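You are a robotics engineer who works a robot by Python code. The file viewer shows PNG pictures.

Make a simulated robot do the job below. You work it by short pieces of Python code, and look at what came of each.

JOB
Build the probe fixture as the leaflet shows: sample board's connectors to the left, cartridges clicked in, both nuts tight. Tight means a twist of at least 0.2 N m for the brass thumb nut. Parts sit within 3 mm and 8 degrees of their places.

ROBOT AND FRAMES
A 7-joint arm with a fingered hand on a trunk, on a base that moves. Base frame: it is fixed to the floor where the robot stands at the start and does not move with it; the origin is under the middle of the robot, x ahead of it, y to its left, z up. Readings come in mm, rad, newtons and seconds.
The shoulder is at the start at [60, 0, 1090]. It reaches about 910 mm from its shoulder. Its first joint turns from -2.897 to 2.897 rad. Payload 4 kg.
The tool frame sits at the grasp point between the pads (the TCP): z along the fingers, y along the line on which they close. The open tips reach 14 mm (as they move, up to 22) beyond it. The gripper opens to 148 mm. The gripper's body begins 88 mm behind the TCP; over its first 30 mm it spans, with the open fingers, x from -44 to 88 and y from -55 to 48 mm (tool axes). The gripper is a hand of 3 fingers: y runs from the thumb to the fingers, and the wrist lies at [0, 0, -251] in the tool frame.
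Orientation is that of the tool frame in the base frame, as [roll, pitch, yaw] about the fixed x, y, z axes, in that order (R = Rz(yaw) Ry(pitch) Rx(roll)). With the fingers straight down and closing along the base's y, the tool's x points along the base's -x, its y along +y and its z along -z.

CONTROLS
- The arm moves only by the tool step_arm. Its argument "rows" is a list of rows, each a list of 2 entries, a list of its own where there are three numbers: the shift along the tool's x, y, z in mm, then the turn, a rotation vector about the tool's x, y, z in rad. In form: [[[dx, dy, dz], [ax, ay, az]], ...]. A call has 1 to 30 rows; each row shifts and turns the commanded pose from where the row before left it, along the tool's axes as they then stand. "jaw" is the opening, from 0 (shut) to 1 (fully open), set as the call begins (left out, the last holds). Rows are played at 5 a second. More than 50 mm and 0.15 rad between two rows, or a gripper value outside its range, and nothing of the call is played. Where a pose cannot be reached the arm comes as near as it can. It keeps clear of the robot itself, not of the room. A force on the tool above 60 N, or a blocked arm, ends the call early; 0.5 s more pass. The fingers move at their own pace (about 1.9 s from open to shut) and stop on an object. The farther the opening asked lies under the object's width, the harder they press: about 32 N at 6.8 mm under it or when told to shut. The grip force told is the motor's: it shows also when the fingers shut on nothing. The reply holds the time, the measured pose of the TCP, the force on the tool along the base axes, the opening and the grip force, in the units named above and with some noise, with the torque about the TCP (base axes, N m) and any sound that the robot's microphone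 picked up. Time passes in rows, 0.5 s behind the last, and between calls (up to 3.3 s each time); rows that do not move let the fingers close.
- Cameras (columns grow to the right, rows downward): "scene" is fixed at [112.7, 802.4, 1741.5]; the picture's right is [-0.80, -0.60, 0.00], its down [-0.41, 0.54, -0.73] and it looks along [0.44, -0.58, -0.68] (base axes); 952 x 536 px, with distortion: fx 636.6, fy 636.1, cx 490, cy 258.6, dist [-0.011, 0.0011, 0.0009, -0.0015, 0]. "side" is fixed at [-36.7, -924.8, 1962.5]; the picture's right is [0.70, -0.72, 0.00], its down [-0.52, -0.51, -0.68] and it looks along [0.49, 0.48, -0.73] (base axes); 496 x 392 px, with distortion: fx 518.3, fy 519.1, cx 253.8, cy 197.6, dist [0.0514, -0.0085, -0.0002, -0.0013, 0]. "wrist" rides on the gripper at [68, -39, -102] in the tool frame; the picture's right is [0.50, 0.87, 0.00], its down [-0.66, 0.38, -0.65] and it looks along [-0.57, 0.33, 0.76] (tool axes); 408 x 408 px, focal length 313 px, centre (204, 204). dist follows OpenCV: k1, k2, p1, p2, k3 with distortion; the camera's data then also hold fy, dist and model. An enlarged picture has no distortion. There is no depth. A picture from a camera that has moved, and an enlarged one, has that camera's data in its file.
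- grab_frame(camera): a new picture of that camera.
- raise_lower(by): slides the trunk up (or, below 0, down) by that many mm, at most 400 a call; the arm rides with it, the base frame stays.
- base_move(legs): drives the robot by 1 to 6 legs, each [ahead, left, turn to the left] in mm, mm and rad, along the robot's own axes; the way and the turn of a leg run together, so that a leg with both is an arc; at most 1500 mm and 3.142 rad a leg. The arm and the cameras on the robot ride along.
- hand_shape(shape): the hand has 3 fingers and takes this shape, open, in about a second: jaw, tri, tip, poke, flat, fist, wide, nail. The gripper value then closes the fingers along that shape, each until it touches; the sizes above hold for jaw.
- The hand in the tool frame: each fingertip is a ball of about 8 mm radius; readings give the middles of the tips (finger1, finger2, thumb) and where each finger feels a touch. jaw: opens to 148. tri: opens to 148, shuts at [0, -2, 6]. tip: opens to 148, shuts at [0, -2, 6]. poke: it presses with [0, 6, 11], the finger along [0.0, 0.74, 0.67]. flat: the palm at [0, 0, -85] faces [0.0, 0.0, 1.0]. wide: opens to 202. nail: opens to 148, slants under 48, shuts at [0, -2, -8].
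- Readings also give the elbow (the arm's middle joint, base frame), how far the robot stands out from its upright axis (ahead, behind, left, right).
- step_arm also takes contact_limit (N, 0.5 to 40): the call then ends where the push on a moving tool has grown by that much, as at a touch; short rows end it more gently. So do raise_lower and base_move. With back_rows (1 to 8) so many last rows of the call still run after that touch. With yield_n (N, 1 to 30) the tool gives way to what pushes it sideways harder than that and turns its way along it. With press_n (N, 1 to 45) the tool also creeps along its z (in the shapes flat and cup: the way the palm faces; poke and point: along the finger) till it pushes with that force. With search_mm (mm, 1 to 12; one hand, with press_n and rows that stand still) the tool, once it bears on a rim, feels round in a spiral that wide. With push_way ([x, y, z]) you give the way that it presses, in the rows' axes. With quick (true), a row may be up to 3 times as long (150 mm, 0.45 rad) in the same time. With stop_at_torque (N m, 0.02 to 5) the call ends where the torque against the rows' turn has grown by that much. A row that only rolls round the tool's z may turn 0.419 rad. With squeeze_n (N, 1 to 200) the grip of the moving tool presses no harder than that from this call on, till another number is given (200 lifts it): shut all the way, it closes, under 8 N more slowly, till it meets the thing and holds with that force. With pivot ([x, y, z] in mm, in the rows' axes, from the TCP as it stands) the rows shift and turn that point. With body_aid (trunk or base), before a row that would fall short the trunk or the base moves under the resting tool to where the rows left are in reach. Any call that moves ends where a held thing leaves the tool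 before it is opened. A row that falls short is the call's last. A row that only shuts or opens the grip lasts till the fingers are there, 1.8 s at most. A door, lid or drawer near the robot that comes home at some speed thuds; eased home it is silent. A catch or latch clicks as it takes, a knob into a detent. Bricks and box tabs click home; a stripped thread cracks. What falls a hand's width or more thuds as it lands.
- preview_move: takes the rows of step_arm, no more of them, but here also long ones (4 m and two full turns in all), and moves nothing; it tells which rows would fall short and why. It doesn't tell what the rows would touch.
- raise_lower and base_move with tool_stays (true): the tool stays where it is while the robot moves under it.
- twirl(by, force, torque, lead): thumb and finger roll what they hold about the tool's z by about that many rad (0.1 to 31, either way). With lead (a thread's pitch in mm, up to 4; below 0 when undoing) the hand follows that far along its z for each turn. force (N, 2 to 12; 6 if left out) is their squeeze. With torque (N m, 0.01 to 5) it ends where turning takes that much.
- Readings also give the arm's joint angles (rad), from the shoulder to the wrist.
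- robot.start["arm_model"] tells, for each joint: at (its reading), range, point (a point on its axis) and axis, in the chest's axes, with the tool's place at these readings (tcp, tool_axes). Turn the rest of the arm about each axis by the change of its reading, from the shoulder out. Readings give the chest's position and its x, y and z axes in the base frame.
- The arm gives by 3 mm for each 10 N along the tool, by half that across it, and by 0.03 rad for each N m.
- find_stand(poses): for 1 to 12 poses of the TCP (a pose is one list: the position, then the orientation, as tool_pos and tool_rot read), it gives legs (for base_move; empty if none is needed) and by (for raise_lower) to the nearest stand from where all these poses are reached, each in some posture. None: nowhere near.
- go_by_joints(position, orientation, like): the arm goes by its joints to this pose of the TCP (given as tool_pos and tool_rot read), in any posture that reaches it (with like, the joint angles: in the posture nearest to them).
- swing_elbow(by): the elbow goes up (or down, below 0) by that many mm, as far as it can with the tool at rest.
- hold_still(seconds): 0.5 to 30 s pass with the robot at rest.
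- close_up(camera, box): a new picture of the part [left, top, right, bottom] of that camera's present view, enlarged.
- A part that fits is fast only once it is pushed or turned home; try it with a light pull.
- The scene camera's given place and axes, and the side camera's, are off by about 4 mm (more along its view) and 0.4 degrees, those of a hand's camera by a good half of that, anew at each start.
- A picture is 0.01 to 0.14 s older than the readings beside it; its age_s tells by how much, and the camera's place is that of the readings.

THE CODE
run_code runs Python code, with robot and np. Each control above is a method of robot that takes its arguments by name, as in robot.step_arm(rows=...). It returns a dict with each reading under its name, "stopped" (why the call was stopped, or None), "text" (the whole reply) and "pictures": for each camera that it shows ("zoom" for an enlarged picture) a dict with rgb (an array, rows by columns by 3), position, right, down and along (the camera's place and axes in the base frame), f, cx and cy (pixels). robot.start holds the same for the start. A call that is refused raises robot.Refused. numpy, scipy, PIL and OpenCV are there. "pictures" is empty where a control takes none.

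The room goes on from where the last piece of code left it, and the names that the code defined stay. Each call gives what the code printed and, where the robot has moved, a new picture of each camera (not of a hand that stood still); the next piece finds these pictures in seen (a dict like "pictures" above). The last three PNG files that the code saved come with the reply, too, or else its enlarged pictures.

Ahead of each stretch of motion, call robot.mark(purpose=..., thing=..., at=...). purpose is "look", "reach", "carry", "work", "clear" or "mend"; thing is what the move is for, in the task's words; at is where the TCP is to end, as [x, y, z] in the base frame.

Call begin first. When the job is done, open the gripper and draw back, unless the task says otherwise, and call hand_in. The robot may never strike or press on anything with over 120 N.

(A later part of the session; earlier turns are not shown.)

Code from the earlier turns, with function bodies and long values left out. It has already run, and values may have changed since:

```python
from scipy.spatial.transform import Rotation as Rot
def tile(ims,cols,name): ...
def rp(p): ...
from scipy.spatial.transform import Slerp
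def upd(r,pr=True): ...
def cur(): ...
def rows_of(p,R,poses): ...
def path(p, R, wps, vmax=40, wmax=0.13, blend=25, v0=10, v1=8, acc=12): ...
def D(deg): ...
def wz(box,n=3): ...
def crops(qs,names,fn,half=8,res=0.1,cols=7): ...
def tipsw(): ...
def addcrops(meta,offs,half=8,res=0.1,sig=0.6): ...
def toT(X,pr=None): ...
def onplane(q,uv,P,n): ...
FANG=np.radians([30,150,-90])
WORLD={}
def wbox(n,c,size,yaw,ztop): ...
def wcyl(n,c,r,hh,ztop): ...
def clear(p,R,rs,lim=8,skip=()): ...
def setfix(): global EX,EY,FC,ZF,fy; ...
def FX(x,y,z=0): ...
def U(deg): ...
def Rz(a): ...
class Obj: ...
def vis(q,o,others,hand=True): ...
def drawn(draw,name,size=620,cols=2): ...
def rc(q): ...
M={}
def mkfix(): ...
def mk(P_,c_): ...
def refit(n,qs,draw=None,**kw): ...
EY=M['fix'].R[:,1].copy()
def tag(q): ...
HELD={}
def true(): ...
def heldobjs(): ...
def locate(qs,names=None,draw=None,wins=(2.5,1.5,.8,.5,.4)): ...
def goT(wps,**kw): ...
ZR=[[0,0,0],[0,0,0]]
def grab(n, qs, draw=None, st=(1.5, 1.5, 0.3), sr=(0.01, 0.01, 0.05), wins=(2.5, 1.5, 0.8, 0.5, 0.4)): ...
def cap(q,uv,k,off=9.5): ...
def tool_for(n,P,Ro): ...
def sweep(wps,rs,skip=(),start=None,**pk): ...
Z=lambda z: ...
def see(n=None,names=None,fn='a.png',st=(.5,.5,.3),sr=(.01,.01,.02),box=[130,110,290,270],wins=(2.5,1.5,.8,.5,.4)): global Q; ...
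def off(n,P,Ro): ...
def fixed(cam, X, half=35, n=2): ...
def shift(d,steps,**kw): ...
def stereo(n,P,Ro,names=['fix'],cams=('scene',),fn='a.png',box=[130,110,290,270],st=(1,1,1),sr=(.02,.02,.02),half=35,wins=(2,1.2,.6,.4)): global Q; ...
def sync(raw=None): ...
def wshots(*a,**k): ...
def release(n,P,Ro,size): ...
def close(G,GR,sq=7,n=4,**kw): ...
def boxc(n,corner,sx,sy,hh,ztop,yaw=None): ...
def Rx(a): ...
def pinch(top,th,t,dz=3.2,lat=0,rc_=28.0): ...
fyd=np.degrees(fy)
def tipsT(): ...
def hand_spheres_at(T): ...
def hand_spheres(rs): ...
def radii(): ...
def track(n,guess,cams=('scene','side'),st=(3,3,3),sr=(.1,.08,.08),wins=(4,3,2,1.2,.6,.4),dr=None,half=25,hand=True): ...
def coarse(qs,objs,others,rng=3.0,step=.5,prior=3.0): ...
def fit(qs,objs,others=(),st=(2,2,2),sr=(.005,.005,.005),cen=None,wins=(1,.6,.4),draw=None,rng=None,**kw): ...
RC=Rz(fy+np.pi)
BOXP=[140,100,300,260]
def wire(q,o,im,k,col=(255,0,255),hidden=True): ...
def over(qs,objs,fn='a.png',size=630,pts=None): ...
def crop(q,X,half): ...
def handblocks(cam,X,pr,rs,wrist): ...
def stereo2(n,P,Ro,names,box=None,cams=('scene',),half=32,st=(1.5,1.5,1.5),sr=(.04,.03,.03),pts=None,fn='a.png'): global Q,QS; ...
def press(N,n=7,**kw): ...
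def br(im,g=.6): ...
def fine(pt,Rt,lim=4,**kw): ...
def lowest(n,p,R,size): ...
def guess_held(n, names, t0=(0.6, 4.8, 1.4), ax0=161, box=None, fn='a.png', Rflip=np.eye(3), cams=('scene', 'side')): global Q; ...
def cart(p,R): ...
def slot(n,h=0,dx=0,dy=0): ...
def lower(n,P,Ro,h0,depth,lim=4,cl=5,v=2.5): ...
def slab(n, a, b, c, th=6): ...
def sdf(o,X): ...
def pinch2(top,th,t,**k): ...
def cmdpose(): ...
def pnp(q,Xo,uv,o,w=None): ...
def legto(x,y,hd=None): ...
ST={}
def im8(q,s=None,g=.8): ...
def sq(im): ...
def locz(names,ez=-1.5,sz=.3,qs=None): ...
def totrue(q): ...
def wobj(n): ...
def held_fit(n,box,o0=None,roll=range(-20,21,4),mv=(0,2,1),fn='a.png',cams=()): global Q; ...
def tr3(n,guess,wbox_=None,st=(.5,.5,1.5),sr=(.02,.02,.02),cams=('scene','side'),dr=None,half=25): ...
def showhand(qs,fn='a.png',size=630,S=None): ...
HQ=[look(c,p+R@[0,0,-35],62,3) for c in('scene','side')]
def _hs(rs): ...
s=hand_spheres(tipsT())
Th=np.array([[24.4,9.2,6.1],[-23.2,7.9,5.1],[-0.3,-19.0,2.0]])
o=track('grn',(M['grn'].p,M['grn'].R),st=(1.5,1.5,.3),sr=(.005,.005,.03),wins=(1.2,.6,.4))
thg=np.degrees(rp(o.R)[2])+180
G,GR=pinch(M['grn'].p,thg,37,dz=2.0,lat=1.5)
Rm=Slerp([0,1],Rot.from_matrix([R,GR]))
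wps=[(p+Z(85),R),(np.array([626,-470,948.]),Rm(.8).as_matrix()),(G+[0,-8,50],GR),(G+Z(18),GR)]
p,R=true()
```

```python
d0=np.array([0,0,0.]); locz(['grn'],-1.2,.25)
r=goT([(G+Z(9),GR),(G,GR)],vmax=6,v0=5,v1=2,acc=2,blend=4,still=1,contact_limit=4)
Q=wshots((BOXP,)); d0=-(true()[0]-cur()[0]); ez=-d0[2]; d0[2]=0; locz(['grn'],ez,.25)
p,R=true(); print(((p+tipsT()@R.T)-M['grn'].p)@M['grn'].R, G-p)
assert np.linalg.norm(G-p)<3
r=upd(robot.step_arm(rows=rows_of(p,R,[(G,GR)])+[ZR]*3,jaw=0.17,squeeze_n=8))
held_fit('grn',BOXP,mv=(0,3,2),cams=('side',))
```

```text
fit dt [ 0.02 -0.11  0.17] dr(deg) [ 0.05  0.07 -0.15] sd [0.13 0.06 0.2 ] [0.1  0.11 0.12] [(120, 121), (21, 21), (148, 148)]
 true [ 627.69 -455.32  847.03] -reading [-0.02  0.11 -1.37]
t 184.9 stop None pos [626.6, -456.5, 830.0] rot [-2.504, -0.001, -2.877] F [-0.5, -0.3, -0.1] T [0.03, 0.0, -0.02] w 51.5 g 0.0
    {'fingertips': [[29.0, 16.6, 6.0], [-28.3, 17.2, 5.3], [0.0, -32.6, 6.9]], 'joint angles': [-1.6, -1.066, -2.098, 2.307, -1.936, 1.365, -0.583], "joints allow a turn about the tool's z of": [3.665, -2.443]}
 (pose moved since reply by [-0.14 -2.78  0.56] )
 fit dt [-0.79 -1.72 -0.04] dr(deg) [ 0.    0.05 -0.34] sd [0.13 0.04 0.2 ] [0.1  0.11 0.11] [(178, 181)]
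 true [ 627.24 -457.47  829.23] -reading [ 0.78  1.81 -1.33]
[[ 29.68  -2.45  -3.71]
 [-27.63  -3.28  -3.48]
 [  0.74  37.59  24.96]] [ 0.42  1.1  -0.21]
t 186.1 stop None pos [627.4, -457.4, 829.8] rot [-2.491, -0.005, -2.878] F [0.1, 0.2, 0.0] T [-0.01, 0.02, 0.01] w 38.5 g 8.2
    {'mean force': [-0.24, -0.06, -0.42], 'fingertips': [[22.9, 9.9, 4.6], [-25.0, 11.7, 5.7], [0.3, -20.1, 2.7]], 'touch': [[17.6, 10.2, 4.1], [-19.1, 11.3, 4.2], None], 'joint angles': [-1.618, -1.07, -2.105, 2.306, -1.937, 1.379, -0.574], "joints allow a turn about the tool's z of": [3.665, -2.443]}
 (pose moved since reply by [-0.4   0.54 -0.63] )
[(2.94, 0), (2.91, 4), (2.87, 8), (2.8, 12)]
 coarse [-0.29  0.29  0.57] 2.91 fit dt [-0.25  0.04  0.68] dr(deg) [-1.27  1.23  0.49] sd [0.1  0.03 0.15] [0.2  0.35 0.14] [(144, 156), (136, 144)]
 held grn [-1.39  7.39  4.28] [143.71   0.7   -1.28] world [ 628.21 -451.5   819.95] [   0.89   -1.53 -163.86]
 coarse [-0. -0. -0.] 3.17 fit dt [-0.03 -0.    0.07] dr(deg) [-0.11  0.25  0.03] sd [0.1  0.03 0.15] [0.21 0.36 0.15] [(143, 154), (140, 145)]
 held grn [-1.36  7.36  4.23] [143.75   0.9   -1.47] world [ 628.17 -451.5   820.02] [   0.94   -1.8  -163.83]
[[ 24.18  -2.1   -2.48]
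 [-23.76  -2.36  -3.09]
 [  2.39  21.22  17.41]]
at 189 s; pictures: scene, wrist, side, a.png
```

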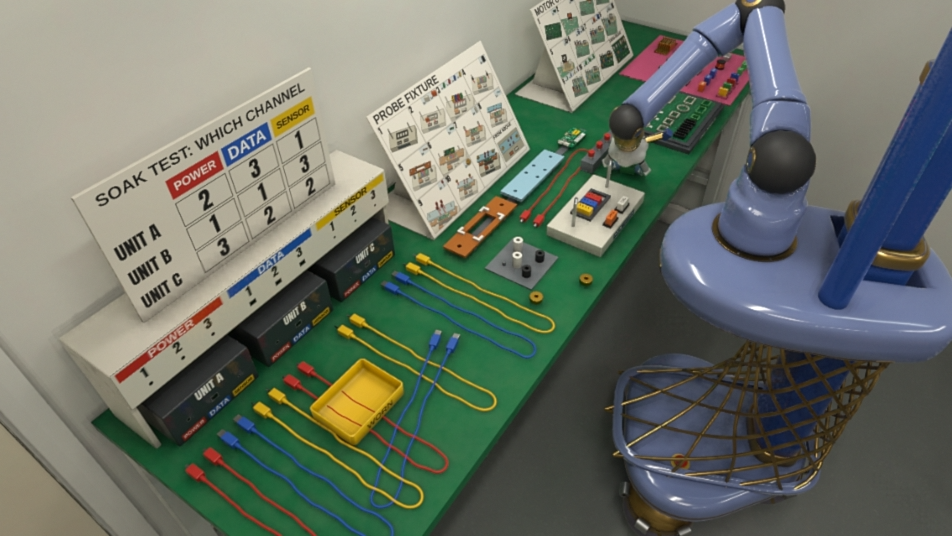

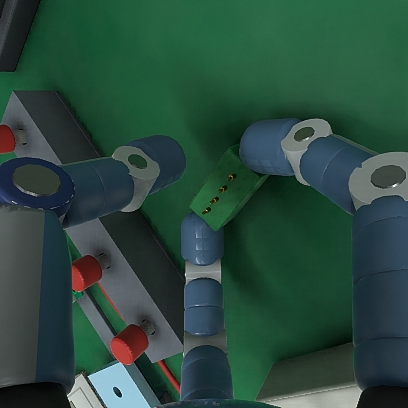

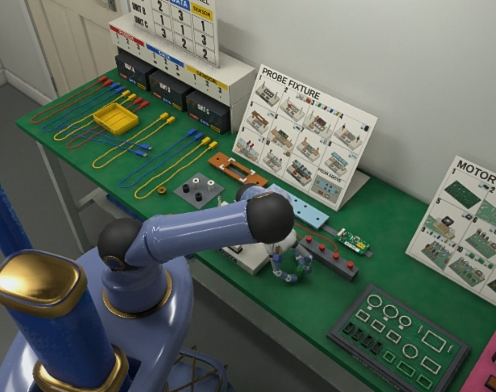

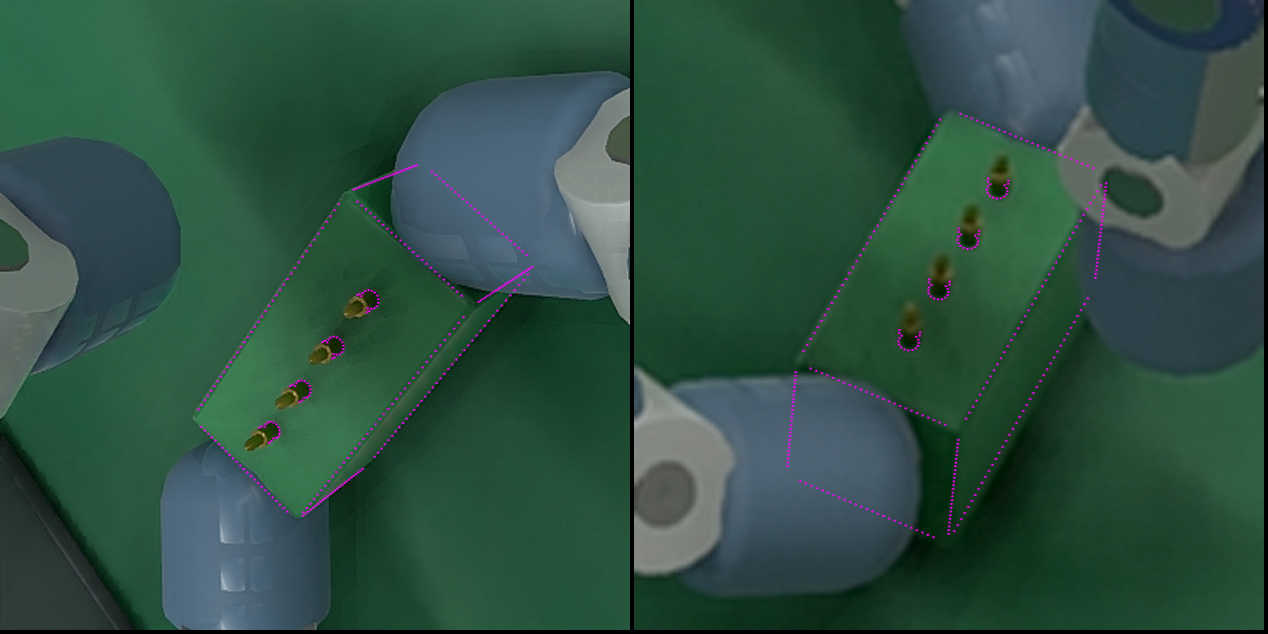

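```python
del WORLD['grn']
p,R=true(); pt,Rt=tool_for('grn',slot('grn',12),RC)
wps=[(p+[0,-6,60],R),(p+[0,20,126],R),(pt+[0,4,90],Rt),(pt+[0,1,28],Rt),(pt,Rt)]
def sweepheld(n,wps,size,skip=(),**pk):
    p,R=true(); t,Rr=HELD[n]; g=np.array([[a*size[0]/2,b*size[1]/2,-c*size[2]] for a in np.linspace(-1,1,max(3,int(size[0]/4))) for b in np.linspace(-1,1,max(3,int(size[1]/4))) for c in(0,1)]); o={}
    for q,Rq in path(p,R,wps,vmax=4,v0=4,v1=4,wmax=.013,**pk):
        X=q+(t+g@Rr.T)@Rq.T
        for k,ob in WORLD.items():
            if k in skip or k==n: continue
            d=sdf(ob,X).min()
            if d<12 and d<o.get(k,99): o[k]=round(float(d),1)
    return o
print(sweep(wps,tipsT(),blend=30),sweepheld('grn',wps,[36,18,19],blend=30))
rows=goT(wps,dry=True,v0=6,acc=10,v1=3,blend=30,still=1)
if 'every row is in reach' in robot.preview_move(rows=rows)['text']:
    robot.mark(purpose='carry',thing='green pin block',at=[float(v) for v in tool_for('grn',slot('grn',2),RC)[0]])
    r=goT(wps,v0=6,acc=8,v1=3,blend=30,still=1)
    stereo2('grn',slot('grn'),RC,['fix','yel','blu','red','prog','cal'],sr=(.02,.02,.02),cams=('scene','side'))
```

```text
{'table': (10.2, 'f2'), 'red': (5.5, 'f2'), 'frame': (10.3, 'f2'), 'cal': (11.3, 'f1')} {'table': 4.3, 'red': 4.8, 'frame': 6.1}
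15 every row is in reach
fingertips at the last pose, as now bent (base frame): [[595.0, -283.0, 859.0], [643.0, -281.0, 859.0], [618.0, -306.0, 879.0]]
t 194.6 stop None pos [617.4, -287.3, 868.2] rot [-2.51, 0.03, -3.096] F [0.1, -0.3, -0.1] T [0.0, 0.0, 0.0] w 38.1 g 7.9
    {'fingertips': [[22.9, 9.9, 4.6], [-24.6, 10.3, 4.9], [0.3, -20.1, 2.7]], 'touch': [[16.4, 10.2, 4.1], [-18.7, 10.7, 5.3], None], 'joint angles': [-2.096, -0.99, -2.016, 2.218, -1.443, 1.517, -0.161], "joints allow a turn about the tool's z of": [3.142, -2.793]}
 (pose moved since reply by [ 1.19 -0.92  2.06] )
 coarse [ 0.54 -1.07  2.14] 3.37 fit dt [ 0.3  -0.34 -0.31] dr(deg) [ 0.16  0.18 -0.02] sd [0.04 0.03 0.05] [0.06 0.07 0.03] [(104, 105), (207, 212), (280, 297), (213, 217)]
 true [ 617.76 -286.81  868.42] tilt(deg) [  3.25 -36.02] yaw 1.36
 coarse [-0.54 -0.    1.07] 3.27 fit dt [-0.16  0.01  0.2 ] dr(deg) [-0.35  0.97  0.08] sd [0.07 0.03 0.1 ] [0.2  0.27 0.14] [(148, 163), (35, 37), (116, 118)]
 held grn [-0.71  6.63  3.15] [144.03   1.66  -2.12] world [ 618.52 -283.27  861.99] [   0.23   -0.61 -176.47]
 part minus target (fixture axes) [-0.52 -0.72 13.9 ] rot [-0.23  0.61 -0.05]
at 198 s; pictures: scene, wrist, side, a.png
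```

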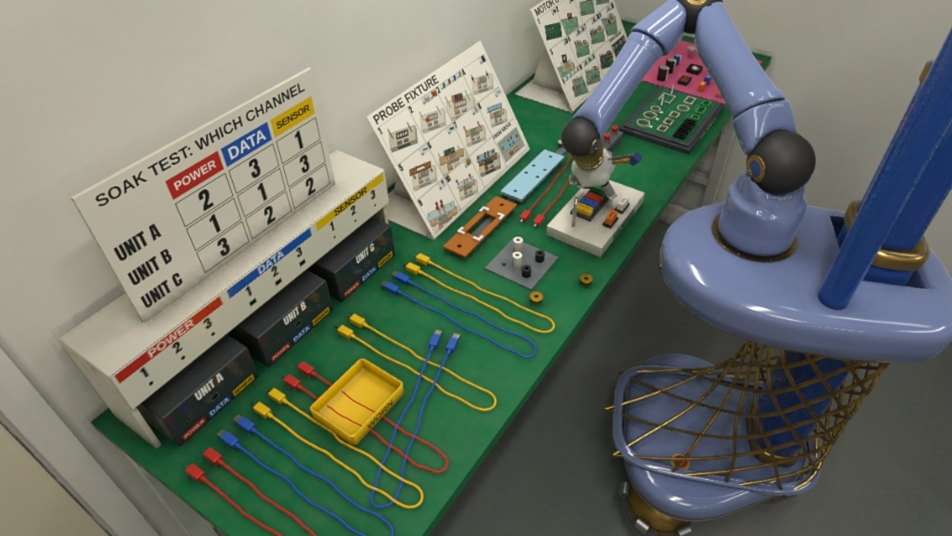

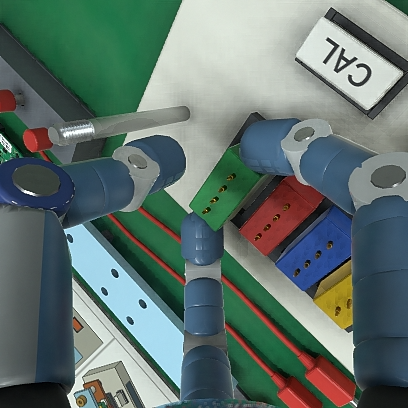

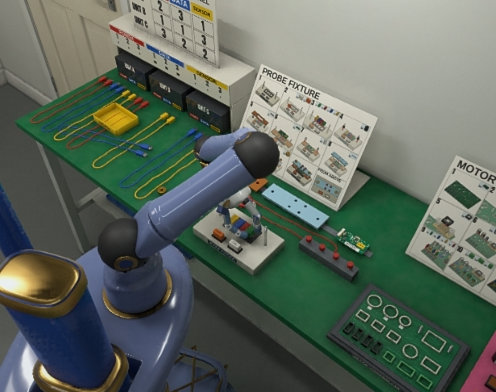

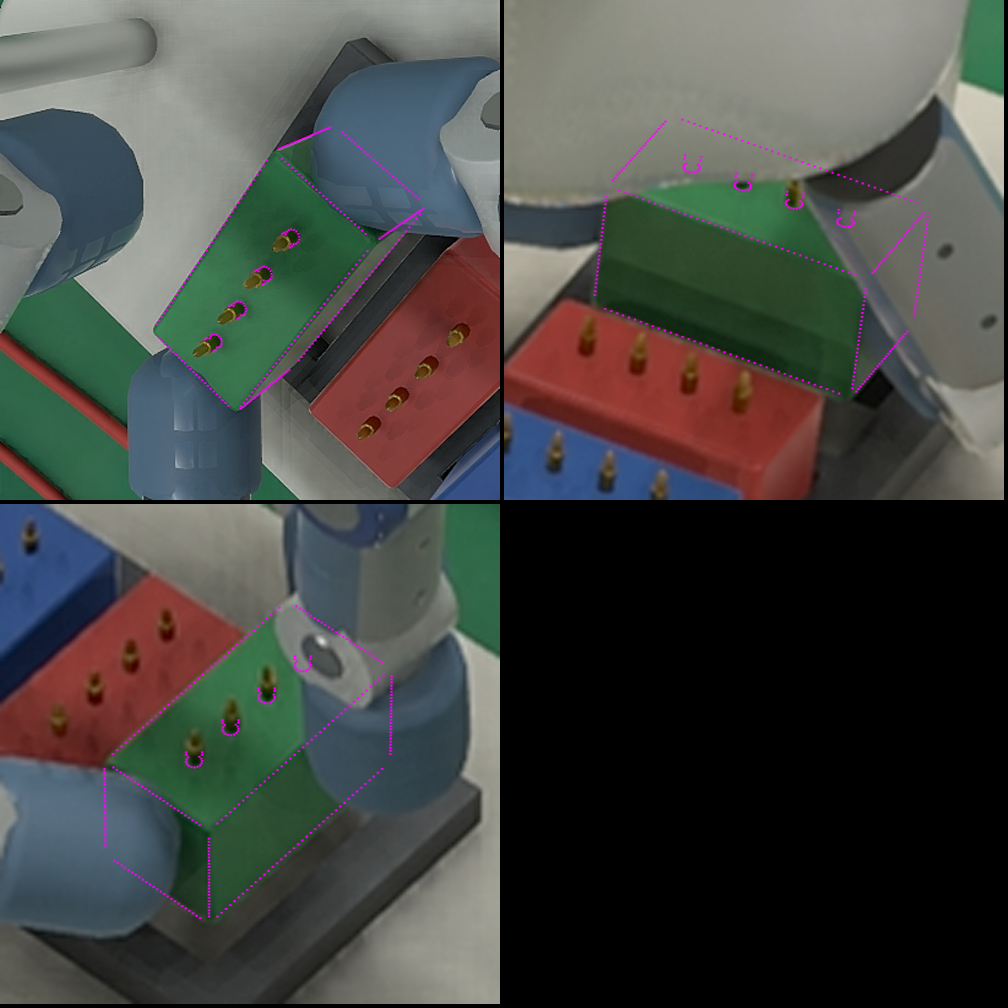

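```python
r=lower('grn',slot('grn'),RC,10.5,8.0,cl=4,v=3)
stereo2('grn',slot('grn'),RC,['fix','yel','blu','red','prog','cal'],sr=(.015,.015,.015),cams=('scene','side'))
p,R=true(); print(clear(p,R,tipsT(),12))
for dy in (0,-2,-3):
    print(dy,clear(p+R@[0,dy,-1.5],R,[31.3]*3,12))
```

```text
t 201.9 stop None pos [617.5, -286.2, 856.2] rot [-2.518, 0.038, -3.096] F [-0.5, -0.3, 0.2] T [0.01, 0.0, 0.01] w 38.3 g 8.0
    {'fingertips': [[23.8, 8.7, 4.2], [-24.1, 9.4, 3.6], [0.3, -20.1, 2.7]], 'touch': [[17.6, 9.2, 4.5], [-17.6, 9.7, 3.8], None], 'joint angles': [-2.112, -1.014, -2.042, 2.217, -1.473, 1.504, -0.136], "joints allow a turn about the tool's z of": [3.142, -2.793]}
 (pose moved since reply by [ 0.2  -0.32  1.34] )
 coarse [-1.07 -1.07  1.07] 3.56 fit dt [ 0.15 -0.    0.17] dr(deg) [ 0.21  0.21 -0.03] sd [0.02 0.02 0.05] [0.05 0.06 0.02] [(119, 119), (219, 221), (315, 333), (224, 226)]
 true [ 618.63 -285.45  856.29] tilt(deg) [  3.6  -35.78] yaw 1.02
 coarse [-0.54 -0.54  0.54] 3.24 fit dt [ 0.02  0.23 -0.05] dr(deg) [-0.54 -0.28  0.16] sd [0.07 0.03 0.1 ] [0.35 0.27 0.15] [(138, 142), (23, 25), (91, 97)]
 held grn [-0.2   6.11  2.91] [144.59   1.37  -2.11] world [ 618.92 -282.19  850.37] [   0.58    0.08 -176.32]
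 part minus target (fixture axes) [-0.06  0.33  2.28] rot [-0.58 -0.08  0.1 ]
{'base': (5.8, 'f1'), 'frame': (-0.2, 'f1'), 'sock2': (12.0, 'f1'), 'prog': (11.4, 'f1'), 'cal': (8.1, 'f1'), 'red': (3.7, 'f1')}
0 {'base': (1.8, 'f1'), 'frame': (-3.0, 'f1'), 'sock2': (8.7, 'f1'), 'postR': (3.3, 'th'), 'prog': (9.8, 'f1'), 'cal': (7.2, 'f1'), 'red': (2.7, 'f1')}
-2 {'base': (2.9, 'f1'), 'frame': (-2.0, 'f1'), 'sock2': (9.4, 'f1'), 'postR': (1.7, 'th'), 'prog': (11.2, 'f1'), 'cal': (6.8, 'f1'), 'red': (3.5, 'f1')}
-3 {'base': (3.5, 'f1'), 'frame': (-1.5, 'f1'), 'sock2': (9.8, 'f1'), 'postR': (0.9, 'th'), 'prog': (11.9, 'f1'), 'cal': (6.7, 'f1'), 'red': (4.0, 'f1')}
at 206 s; pictures: scene, wrist, side, a.png
```

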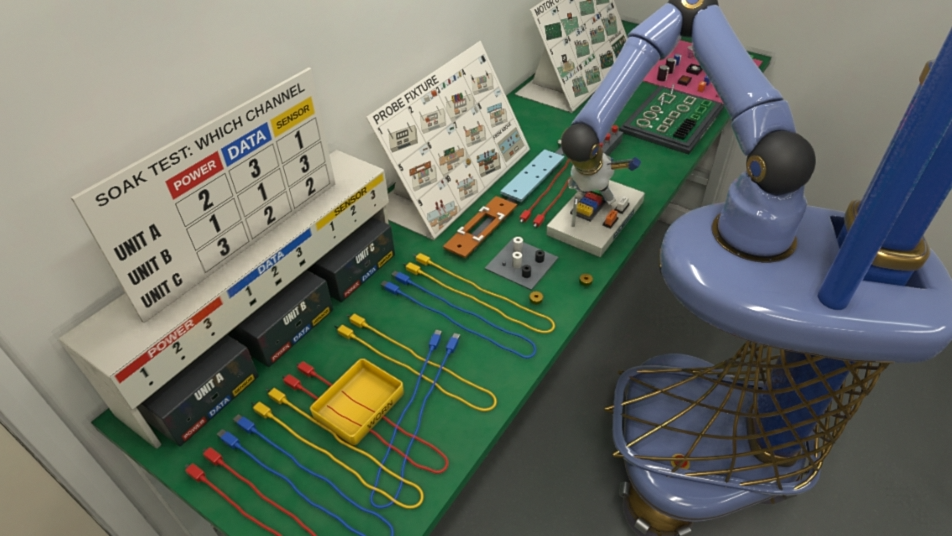

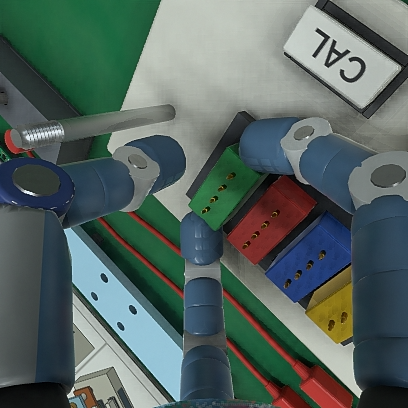

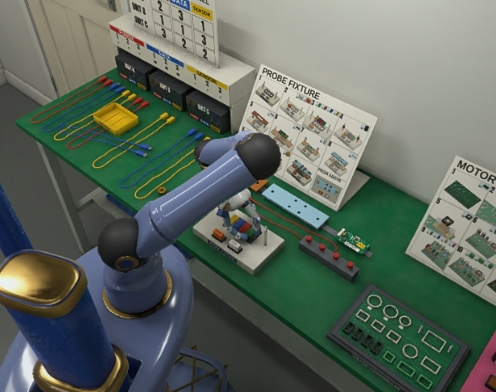

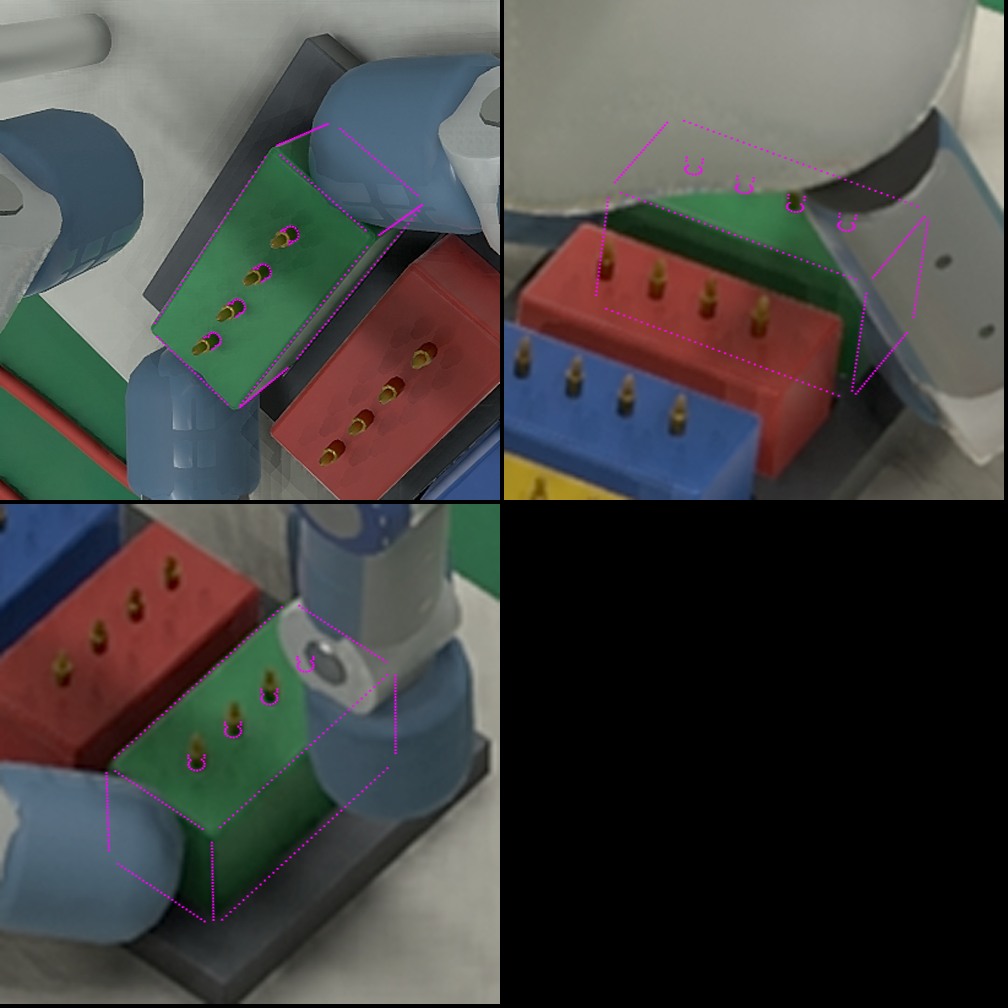

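```python
p,R=true(); robot.mark(purpose='clear',thing='green pin block',at=[float(v) for v in p+Z(5)])
r=upd(robot.step_arm(rows=rows_of(p,R,[(p-.8*EY+Z(1.3),R),(p-1.4*EY+Z(3),R),(p-1.4*EY+Z(5),R)]),jaw=0.315))
release('grn',slot('grn'),RC,[36,18,19])
Q=wshots(([0,0,204,204],[204,0,408,204],[0,204,204,408],[204,204,408,408],BOXP)); locate(Q,['fix','yel','blu','red','prog','cal'],wins=(1,.6,.4))
dr={}; o=tr3('grn',(slot('grn'),RC),BOXP,dr=dr); drawn(dr,'b.png',420,3)
p,R=true(); print(clear(p,R,tipsT(),12))
tile([sq(im8(q,630)) for q in ST['tray']],2,'a.png')
```

```text
t 207.4 stop None pos [618.1, -288.6, 861.3] rot [-2.519, 0.036, -3.096] F [-0.4, 0.4, -0.2] T [0.03, 0.02, 0.01] w 46.4 g 0.1
    {'fingertips': [[27.0, 15.9, 6.5], [-28.2, 15.5, 5.6], [1.1, -31.9, 6.0]], 'joint angles': [-2.098, -1.0, -2.028, 2.224, -1.463, 1.506, -0.147], "joints allow a turn about the tool's z of": [3.142, -2.793]}
 (pose moved since reply by [-0.24 -0.72  0.17] )
 coarse [-0.   -1.61 -0.  ] 3.4 fit dt [0.14 0.22 0.3 ] dr(deg) [0.06 0.34 0.01] sd [0.03 0.03 0.05] [0.06 0.07 0.02] [(65, 66), (217, 219), (301, 318), (208, 209)]
 true [ 617.72 -287.93  861.17] tilt(deg) [  3.62 -35.69] yaw 0.95
 coarse [-0.54  0.54 -0.  ] 3.2 fit dt [-0.01 -0.19  0.21] dr(deg) [-0.15  0.79  0.25] sd [0.05 0.03 0.08] [0.39 0.25 0.14] [(145, 146), (96, 102), (129, 129)]
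  grn [-0.52  0.38  0.21] [-0.1   0.8   0.25]
{'base': (4.6, 'f1'), 'frame': (-0.1, 'f1'), 'sock2': (10.2, 'f1'), 'postR': (-0.3, 'th'), 'cal': (6.2, 'f1'), 'red': (5.2, 'f1'), 'grn': (1.8, 'f2')}
at 207 s; pictures: scene, wrist, side, b.png, a.png
```

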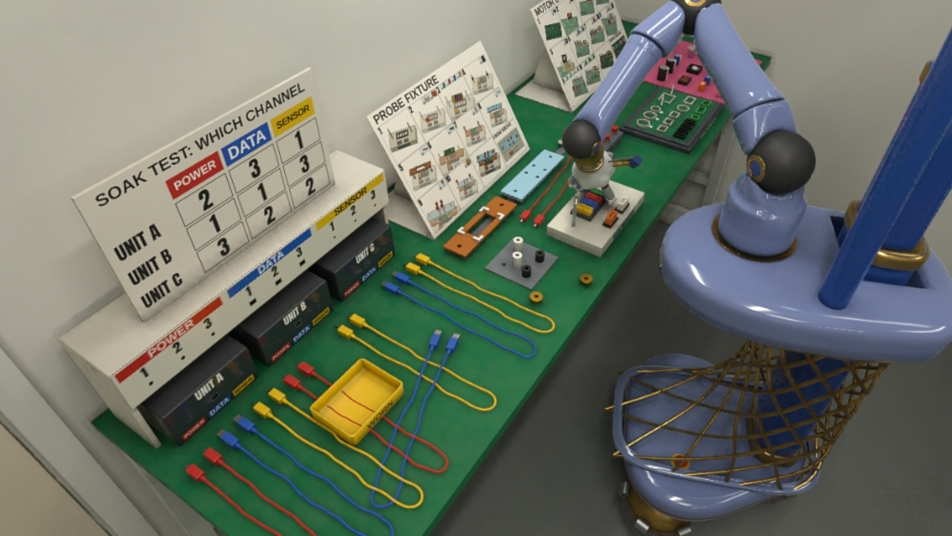

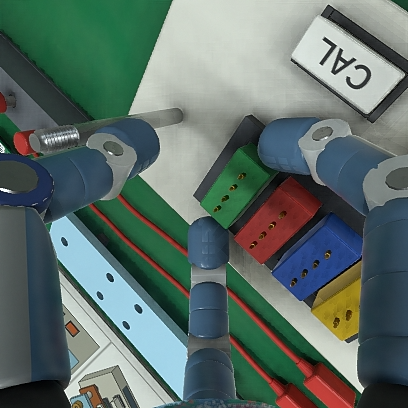

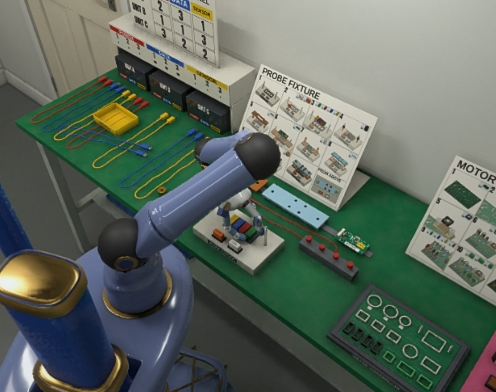

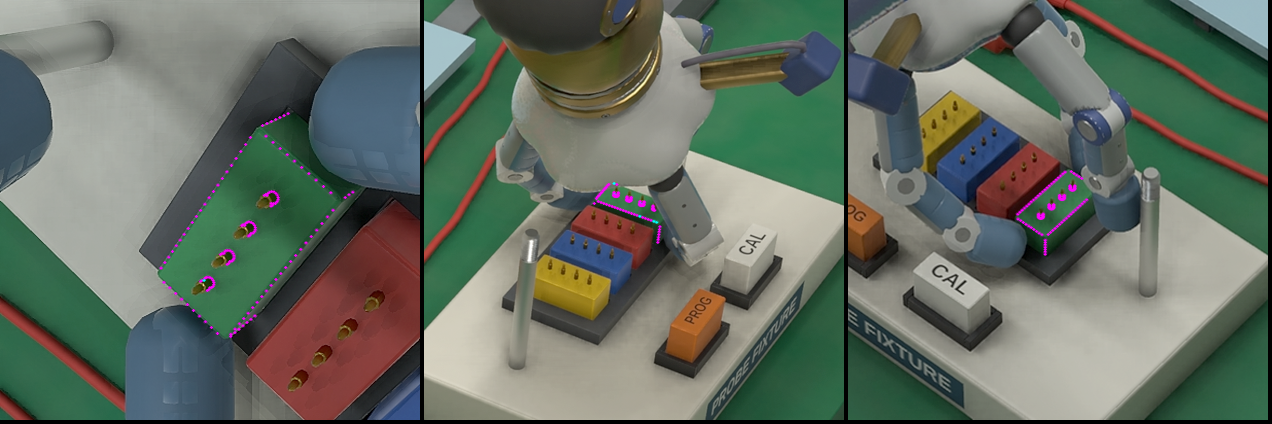

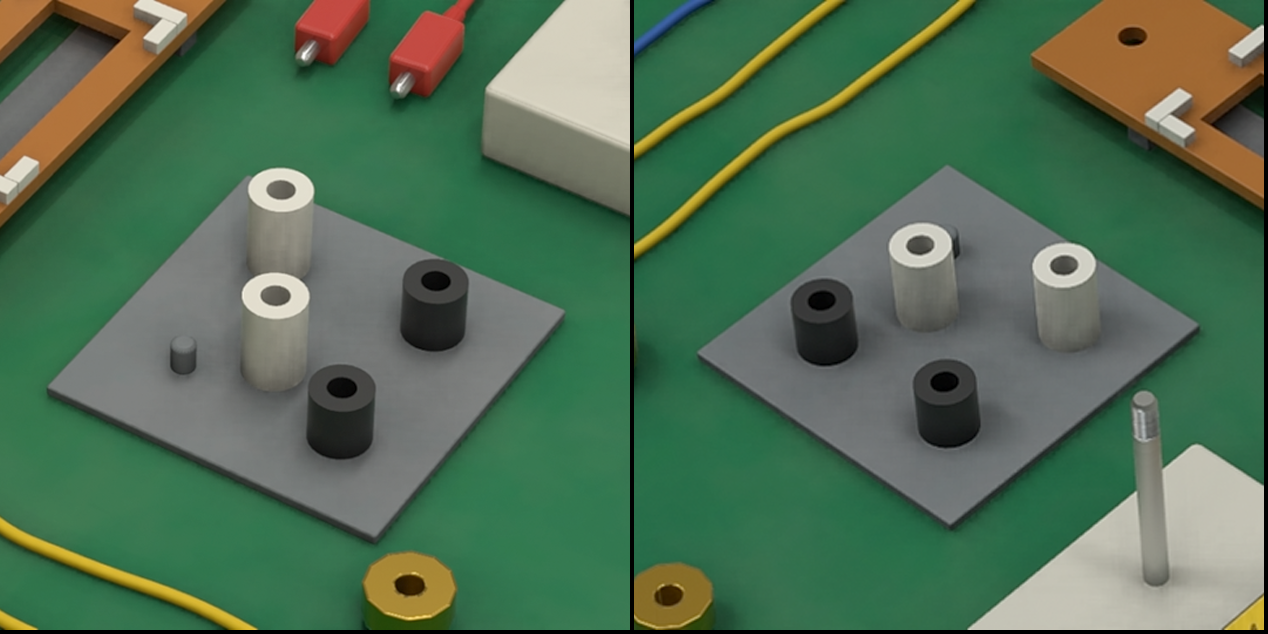

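```python
for n in('b1','b2','w1','w2'):
    o=M[n]; print(n,o.p,o.cyls,o.circ)
    dr={}; Rd,t=fit(ST['tray'],[o],[M[k] for k in('b1','b2','w1','w2') if k!=n],st=(1,1,.5),sr=(.002,.002,.002),wins=(1,.6,.4)); print('   ',Rd@o.p+t-o.p)
wcyl('peg',[676.2,6.1],4,11,813)
def tripod(top,psi,dz=4.0): return np.array(top)-Z(dz)+Z(5.8),D(psi)
for n,ps in(('b1',(40,50,60,70,-60)),('b2',(0,10,20))):
    for psi in ps:
        g,gr=tripod(M[n].p,psi); print(n,psi,clear(g,gr,[23]*3,12,skip=(n,'b1')))
for y,ps in((85,(33,48,63.6)),(-85,(3.6,18))):
    for psi in ps:
        g,gr=tripod(FX(0,y,20.5),psi); print(y,psi,clear(g,gr,[23]*3,12))
```

```text
b1 [624.66 -52.23 822.52] [(array([0., 0.]), 10, -20, 0, True)] [(array([0, 0, 0]), 10), (array([  0,   0, -20]), 10), (array([0., 0., 0.]), 4.6)]
 coarse [0. 0. 0.] 4.3 fit dt [0.1  0.06 0.13] dr(deg) [-0.01 -0.   -0.  ] sd [0.07 0.07 0.09] [0.11 0.11 0.11] [(108, 108), (108, 108)]
    [0.1  0.06 0.13]
b2 [621.2    2.67 822.48] [(array([0., 0.]), 10, -20, 0, True)] [(array([0, 0, 0]), 10), (array([  0,   0, -20]), 10), (array([0., 0., 0.]), 4.6)]
 coarse [0.   0.   0.36] 4.29 fit dt [ 0.07  0.03 -0.19] dr(deg) [-0.   -0.01 -0.  ] sd [0.07 0.07 0.09] [0.11 0.11 0.11] [(107, 107), (107, 108)]
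    [0.07 0.03 0.17]
w1 [679.58 -48.83 832.54] [(array([0., 0.]), 10, -30, 0, True)] [(array([0, 0, 0]), 10), (array([  0,   0, -30]), 10), (array([0., 0., 0.]), 4.6)]
 coarse [0.   0.   0.36] 3.47 fit dt [ 0.06  0.03 -0.25] dr(deg) [ 0.   -0.02  0.  ] sd [0.07 0.07 0.09] [0.11 0.11 0.11] [(109, 109), (115, 120)]
    [0.06 0.03 0.11]
w2 [653.74  -9.19 832.49] [(array([0., 0.]), 10, -30, 0, True)] [(array([0, 0, 0]), 10), (array([  0,   0, -30]), 10), (array([0., 0., 0.]), 4.6)]
 coarse [0.   0.   0.36] 3.57 fit dt [ 0.05  0.02 -0.22] dr(deg) [ 0.  0. -0.] sd [0.06 0.07 0.09] [0.11 0.11 0.11] [(116, 120), (120, 120)]
    [0.05 0.02 0.13]
b1 40 {'table': (7.4, 'f1'), 'w2': (-3.5, 'f2'), 'b2': (6.2, 'f2'), 'tray': (5.1, 'f1')}
b1 50 {'table': (7.4, 'f1'), 'w2': (2.5, 'f2'), 'b2': (1.5, 'f2'), 'tray': (5.1, 'f1')}
b1 60 {'table': (7.4, 'f1'), 'w2': (9.3, 'f2'), 'b2': (-0.8, 'f2'), 'tray': (5.1, 'f1')}
b1 70 {'table': (7.4, 'f1'), 'w1': (7.0, 'th'), 'b2': (-0.4, 'f2'), 'tray': (5.1, 'f1')}
b1 -60 {'table': (7.4, 'f1'), 'w1': (11.0, 'f2'), 'w2': (9.3, 'f1'), 'b2': (-0.8, 'f1'), 'tray': (5.1, 'f1')}
b2 0 {'table': (7.4, 'f1'), 'w2': (6.7, 'f2'), 'tray': (5.1, 'f1')}
b2 10 {'table': (7.4, 'f1'), 'w2': (11.1, 'f2'), 'tray': (5.1, 'f1')}
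b2 20 {'table': (7.4, 'f1'), 'w2': (6.6, 'th'), 'tray': (5.1, 'f1')}
85 33 {'base': (5.6, 'f1'), 'frame': (4.7, 'th'), 'postL': (11.4, 'f2'), 'yel': (5.4, 'th')}
85 48 {'base': (5.6, 'f1'), 'frame': (7.8, 'th'), 'postL': (11.4, 'th'), 'yel': (10.3, 'th')}
85 63.6 {'base': (5.6, 'f1'), 'frame': (11.9, 'f1'), 'postL': (11.3, 'th')}
-85 3.6 {'base': (5.6, 'f1'), 'frame': (11.9, 'f2'), 'postR': (11.4, 'f2')}
-85 18 {'base': (5.6, 'f1'), 'frame': (7.4, 'f2'), 'postR': (11.4, 'f2'), 'grn': (8.8, 'f2')}
at 207 s; pictures: none, as the robot has not moved
```

```python
for n in('b1','b2'):
    out=[]
    for psi in range(-180,180,5):
        g,gr=tripod(M[n].p,psi,3.6); c=clear(g,gr,[22.5]*3,30,skip=(n,'table','tray')); k=min(c,key=lambda k:c[k][0]); out.append((psi,c[k][0],k))
    print(n,[o for o in out if o[1]>1.5])
```

```text
b1 [(-180, 5.3, 'b2'), (-175, 5.2, 'b2'), (-170, 4.5, 'w1'), (-125, 3.2, 'w1'), (-120, 3.9, 'w2'), (-70, 1.9, 'b2'), (-5, 3.2, 'w1'), (0, 3.9, 'w2'), (50, 1.9, 'b2'), (80, 3.0, 'b2'), (85, 1.7, 'w1'), (105, 2.5, 'w1'), (110, 4.2, 'w1'), (115, 6.3, 'w1'), (120, 6.0, 'w2'), (125, 3.5, 'w2'), (165, 2.6, 'w2'), (170, 5.0, 'w2'), (175, 5.9, 'b2')]
b2 [(-130, 1.9, 'b1'), (-100, 3.0, 'b1'), (-95, 4.3, 'w2'), (-90, 2.1, 'w2'), (-10, 2.1, 'w2'), (-5, 4.3, 'w2'), (0, 5.3, 'b1'), (5, 5.2, 'b1'), (10, 5.6, 'b1'), (15, 6.4, 'b1'), (20, 6.6, 'w2'), (25, 4.3, 'w2'), (30, 2.1, 'w2'), (110, 1.9, 'b1'), (140, 3.0, 'b1'), (145, 4.3, 'w2'), (150, 2.1, 'w2')]
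at 207 s; pictures: none, as the robot has not moved
```

```python
G,GR=tripod(M['b2'].p,12,3.8)
p,R=true(); Rm=Slerp([0,1],Rot.from_matrix([R,GR]))
first=[(p+1.2*EY+Z(5),R),(p+3.5*EY+Z(15),R),(p+8*EY+Z(32),R)]
rest=[(p+25*EY+Z(85),Rm(.15).as_matrix()),(np.array([620,-40,945.]),GR),(G+Z(55),GR),(G,GR)]
print(sweep(first,tipsT()),sweep(rest,[22.5]*3,start=first[-1],skip=('b2',),blend=35),sweep(rest[:2],[31]*3,start=first[-1],skip=('b2',),blend=35))
rows=rows_of(p,R,first+path(*first[-1],rest,v0=24,acc=8,v1=3,blend=35))+[ZR]
print(len(rows),robot.preview_move(rows=rows)['text'])
```

```text
{'base': (10.0, 'f1'), 'frame': (4.8, 'f1'), 'postR': (0.9, 'th'), 'cal': (7.0, 'f1'), 'red': (4.6, 'f1'), 'grn': (2.5, 'f1')} {'w2': (10.1, 'th'), 'b1': (5.8, 'th'), 'tray': (5.3, 'f1'), 'table': (7.6, 'f1')} {'postR': (11.3, 'th')}
18 every row is in reach
fingertips at the last pose, as now bent (base frame): [[591.0, 12.0, 819.0], [645.0, 23.0, 819.0], [628.0, -29.0, 819.0]]
at 207 s; pictures: scene, wrist, side
```

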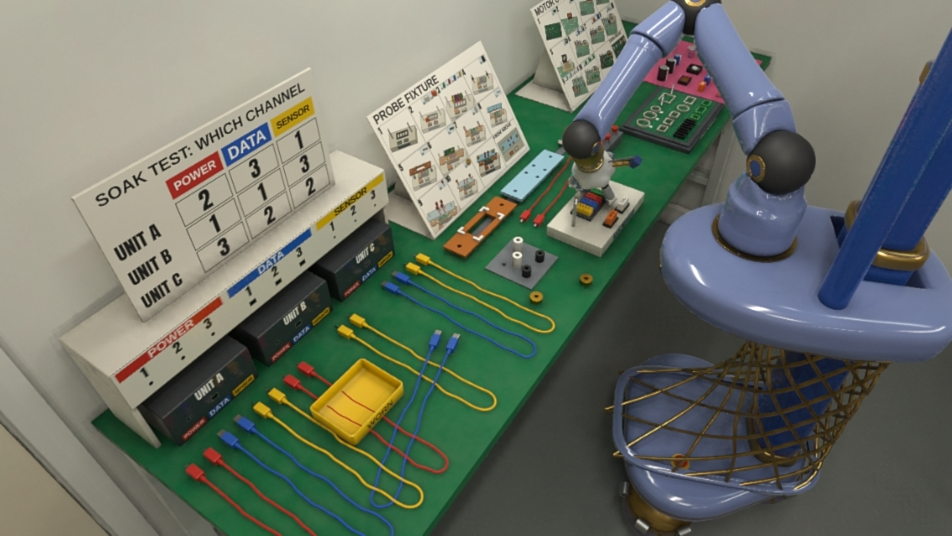

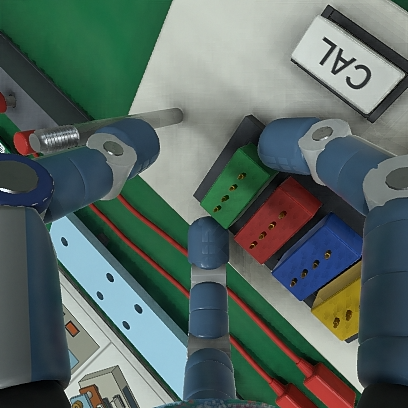

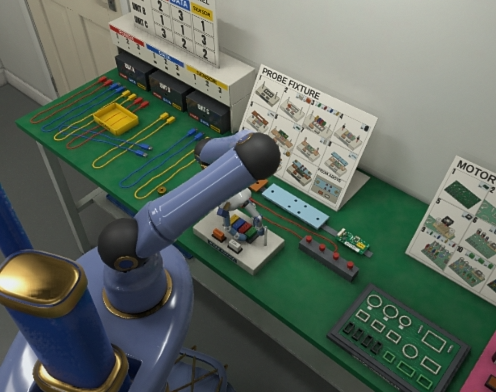

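```python
rest=[(p+25*EY+Z(85),Rm(.15).as_matrix()),(np.array([620,-40,945.]),GR),(G+Z(70),GR),(G+Z(30),GR)]
print(sweep(rest,tipsT(),start=first[-1],blend=35))
rows=rows_of(p,R,first+path(*first[-1],rest,v0=24,acc=8,v1=5,blend=35))
robot.mark(purpose='reach',thing='black spacer',at=[float(v) for v in G])
r=upd(robot.step_arm(rows=rows))
see(None,['b1','b2','w1','w2'],box=[130,110,290,270],wins=(1.5,1,.6,.4)); print(true()[0]-cur()[0],G-true()[0])
```

```text
{'postR': (10.5, 'th')}
t 210.9 stop None pos [622.0, 1.7, 853.5] rot [3.14, -0.007, -2.933] F [-0.1, 0.0, -0.6] T [0.01, -0.03, 0.01] w 46.6 g 0.1
    {'fingertips': [[27.0, 15.9, 6.5], [-26.4, 14.1, 6.3], [1.1, -31.9, 6.0]], 'joint angles': [-2.428, -1.19, -1.829, 1.906, -1.267, 1.216, -0.244], "joints allow a turn about the tool's z of": [3.665, -2.793]}
 (pose moved since reply by [-1.22  0.31  1.76] )
 coarse [-1.07 -0.54 -0.  ] 3.75 fit dt [-0.02 -0.02 -0.05] dr(deg) [-0.03 -0.04  0.  ] sd [0.08 0.08 0.09] [0.1  0.1  0.05] [(232, 239), (55, 55), (179, 180)]
 true [621.87   2.56 855.3 ] tilt(deg) [-0.37  0.02] yaw 12.02
[1.09 0.55 0.05] [ -0.67   0.11 -30.82]
at 211 s; pictures: scene, wrist, side, a.png
```

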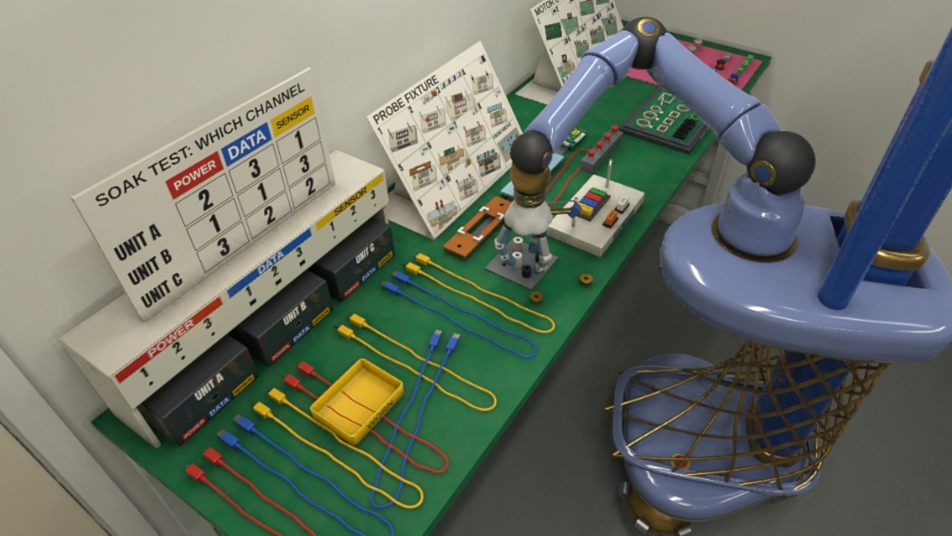

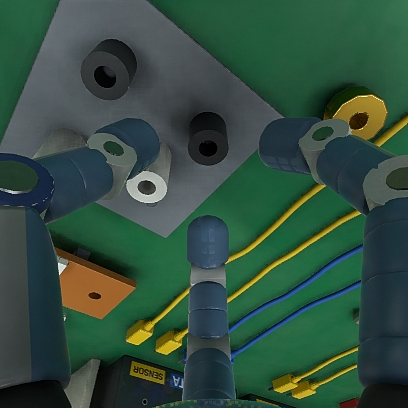

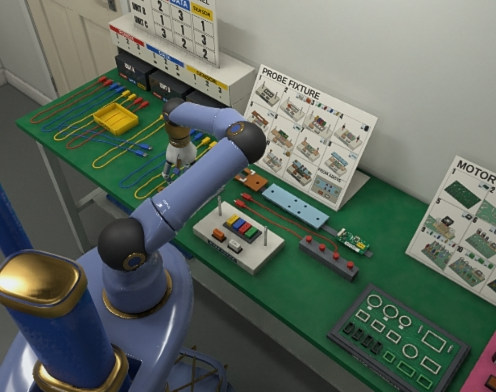

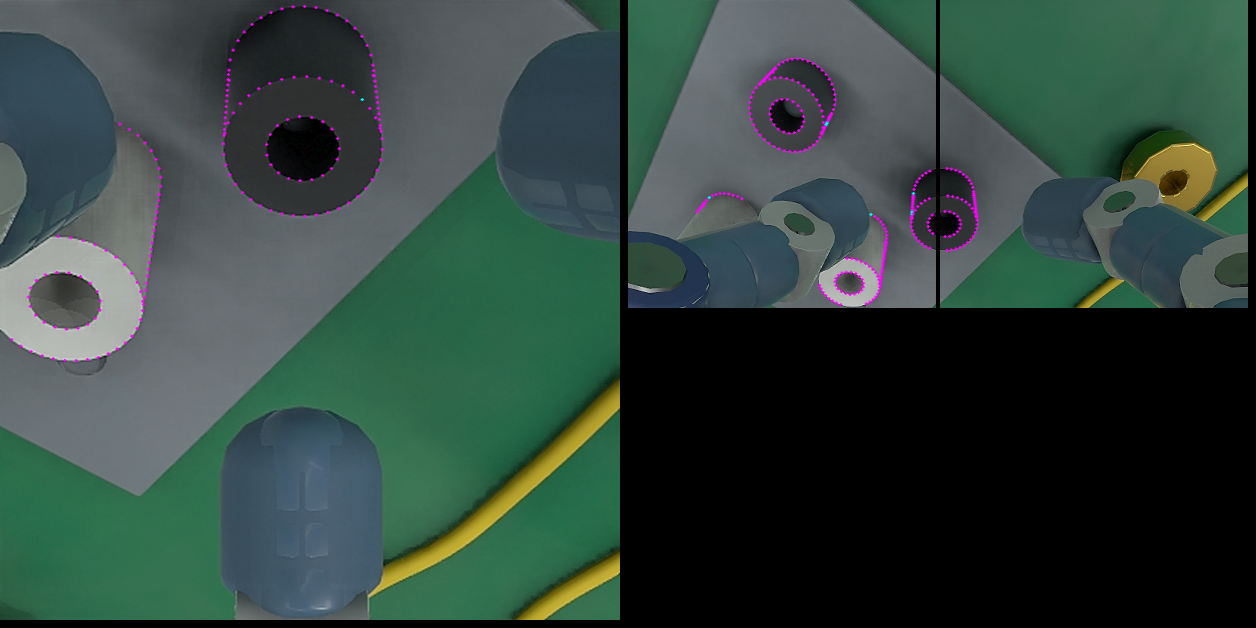

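```python
G,GR=tripod(M['b2'].p,12,4.3)
r=goT([(G+Z(15),GR),(G,GR)],jaw=0.2,vmax=9,v0=6,v1=3,acc=3,blend=5,still=1)
see(None,['b1','b2','w1','w2'],box=[130,110,290,270],wins=(1,.6,.4)); print(G-true()[0]); assert np.linalg.norm(G-true()[0])<3
r=close(G,GR,sq=7,n=4)
see('b2',['b1','w1','w2'],box=[140,120,280,260],st=(.8,.8,.5),sr=(.03,.03,.001),wins=(1,.6,.4))
```

```text
t 212.6 stop None pos [620.8, 0.9, 824.3] rot [-3.136, 0.003, -2.931] F [0.0, 0.5, 0.1] T [0.03, -0.01, -0.01] w 29.0 g 0.0
    {'fingertips': [[20.0, 11.7, 5.7], [-19.7, 11.3, 6.9], [0.3, -23.1, 6.5]], 'joint angles': [-2.447, -1.236, -1.885, 1.918, -1.347, 1.176, -0.208], "joints allow a turn about the tool's z of": [3.491, -2.793]}
 (pose moved since reply by [-0.3   0.27  1.58] )
 coarse [-0.54 -0.    1.07] 3.51 fit dt [-0.55 -0.2   0.78] dr(deg) [-0.09 -0.02  0.  ] sd [0.04 0.03 0.06] [0.09 0.09 0.06] [(150, 155), (51, 51), (79, 79), (4, 4), (169, 170)]
 true [621.58   1.37 824.03] tilt(deg) [ 0.34 -0.12] yaw 12.05
[-0.38  1.3  -0.05]
t 213.9 stop None pos [619.4, 3.5, 824.2] rot [3.141, -0.008, -2.93] F [0.5, -0.4, -0.1] T [-0.04, -0.01, -0.01] w 14.4 g 4.9
    {'mean force': [0.64, -0.14, 0.37], 'fingertips': [[12.8, 6.5, 5.8], [-13.8, 8.3, 6.2], [0.1, -16.3, 7.1]], 'touch': [[7.7, 4.9, 6.6], [-7.8, 6.1, 5.6], [0.8, -10.3, 6.5]], 'joint angles': [-2.449, -1.243, -1.883, 1.908, -1.335, 1.18, -0.216], "joints allow a turn about the tool's z of": [3.491, -2.793]}
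 (pose moved since reply by [ 0.48 -1.17  1.41] )
 coarse [-0.54 -0.54  1.61] 3.85 fit dt [-0.21 -0.11  0.29] dr(deg) [0.06 0.01 0.1 ] sd [0.05 0.04 0.1 ] [0.11 0.13 0.07] [(111, 111), (75, 75), (41, 41)]
 true [620.62   2.98 823.71] tilt(deg) [-0.36 -0.08] yaw 11.99
 coarse [-0.57  0.57  0.29] 3.91 fit dt [ 0.23  0.17 -0.27] dr(deg) [-0.84  0.23  0.  ] sd [0.12 0.12 0.22] [0.37 0.38 0.06] [(69, 70)]
 held b2 [-0.33  0.37  1.21] [ 179.25    0.13 -168.01] world [620.86   3.41 822.5 ] [-0.84  0.23 -0.  ]
at 214 s; pictures: scene, wrist, side, a.png
```

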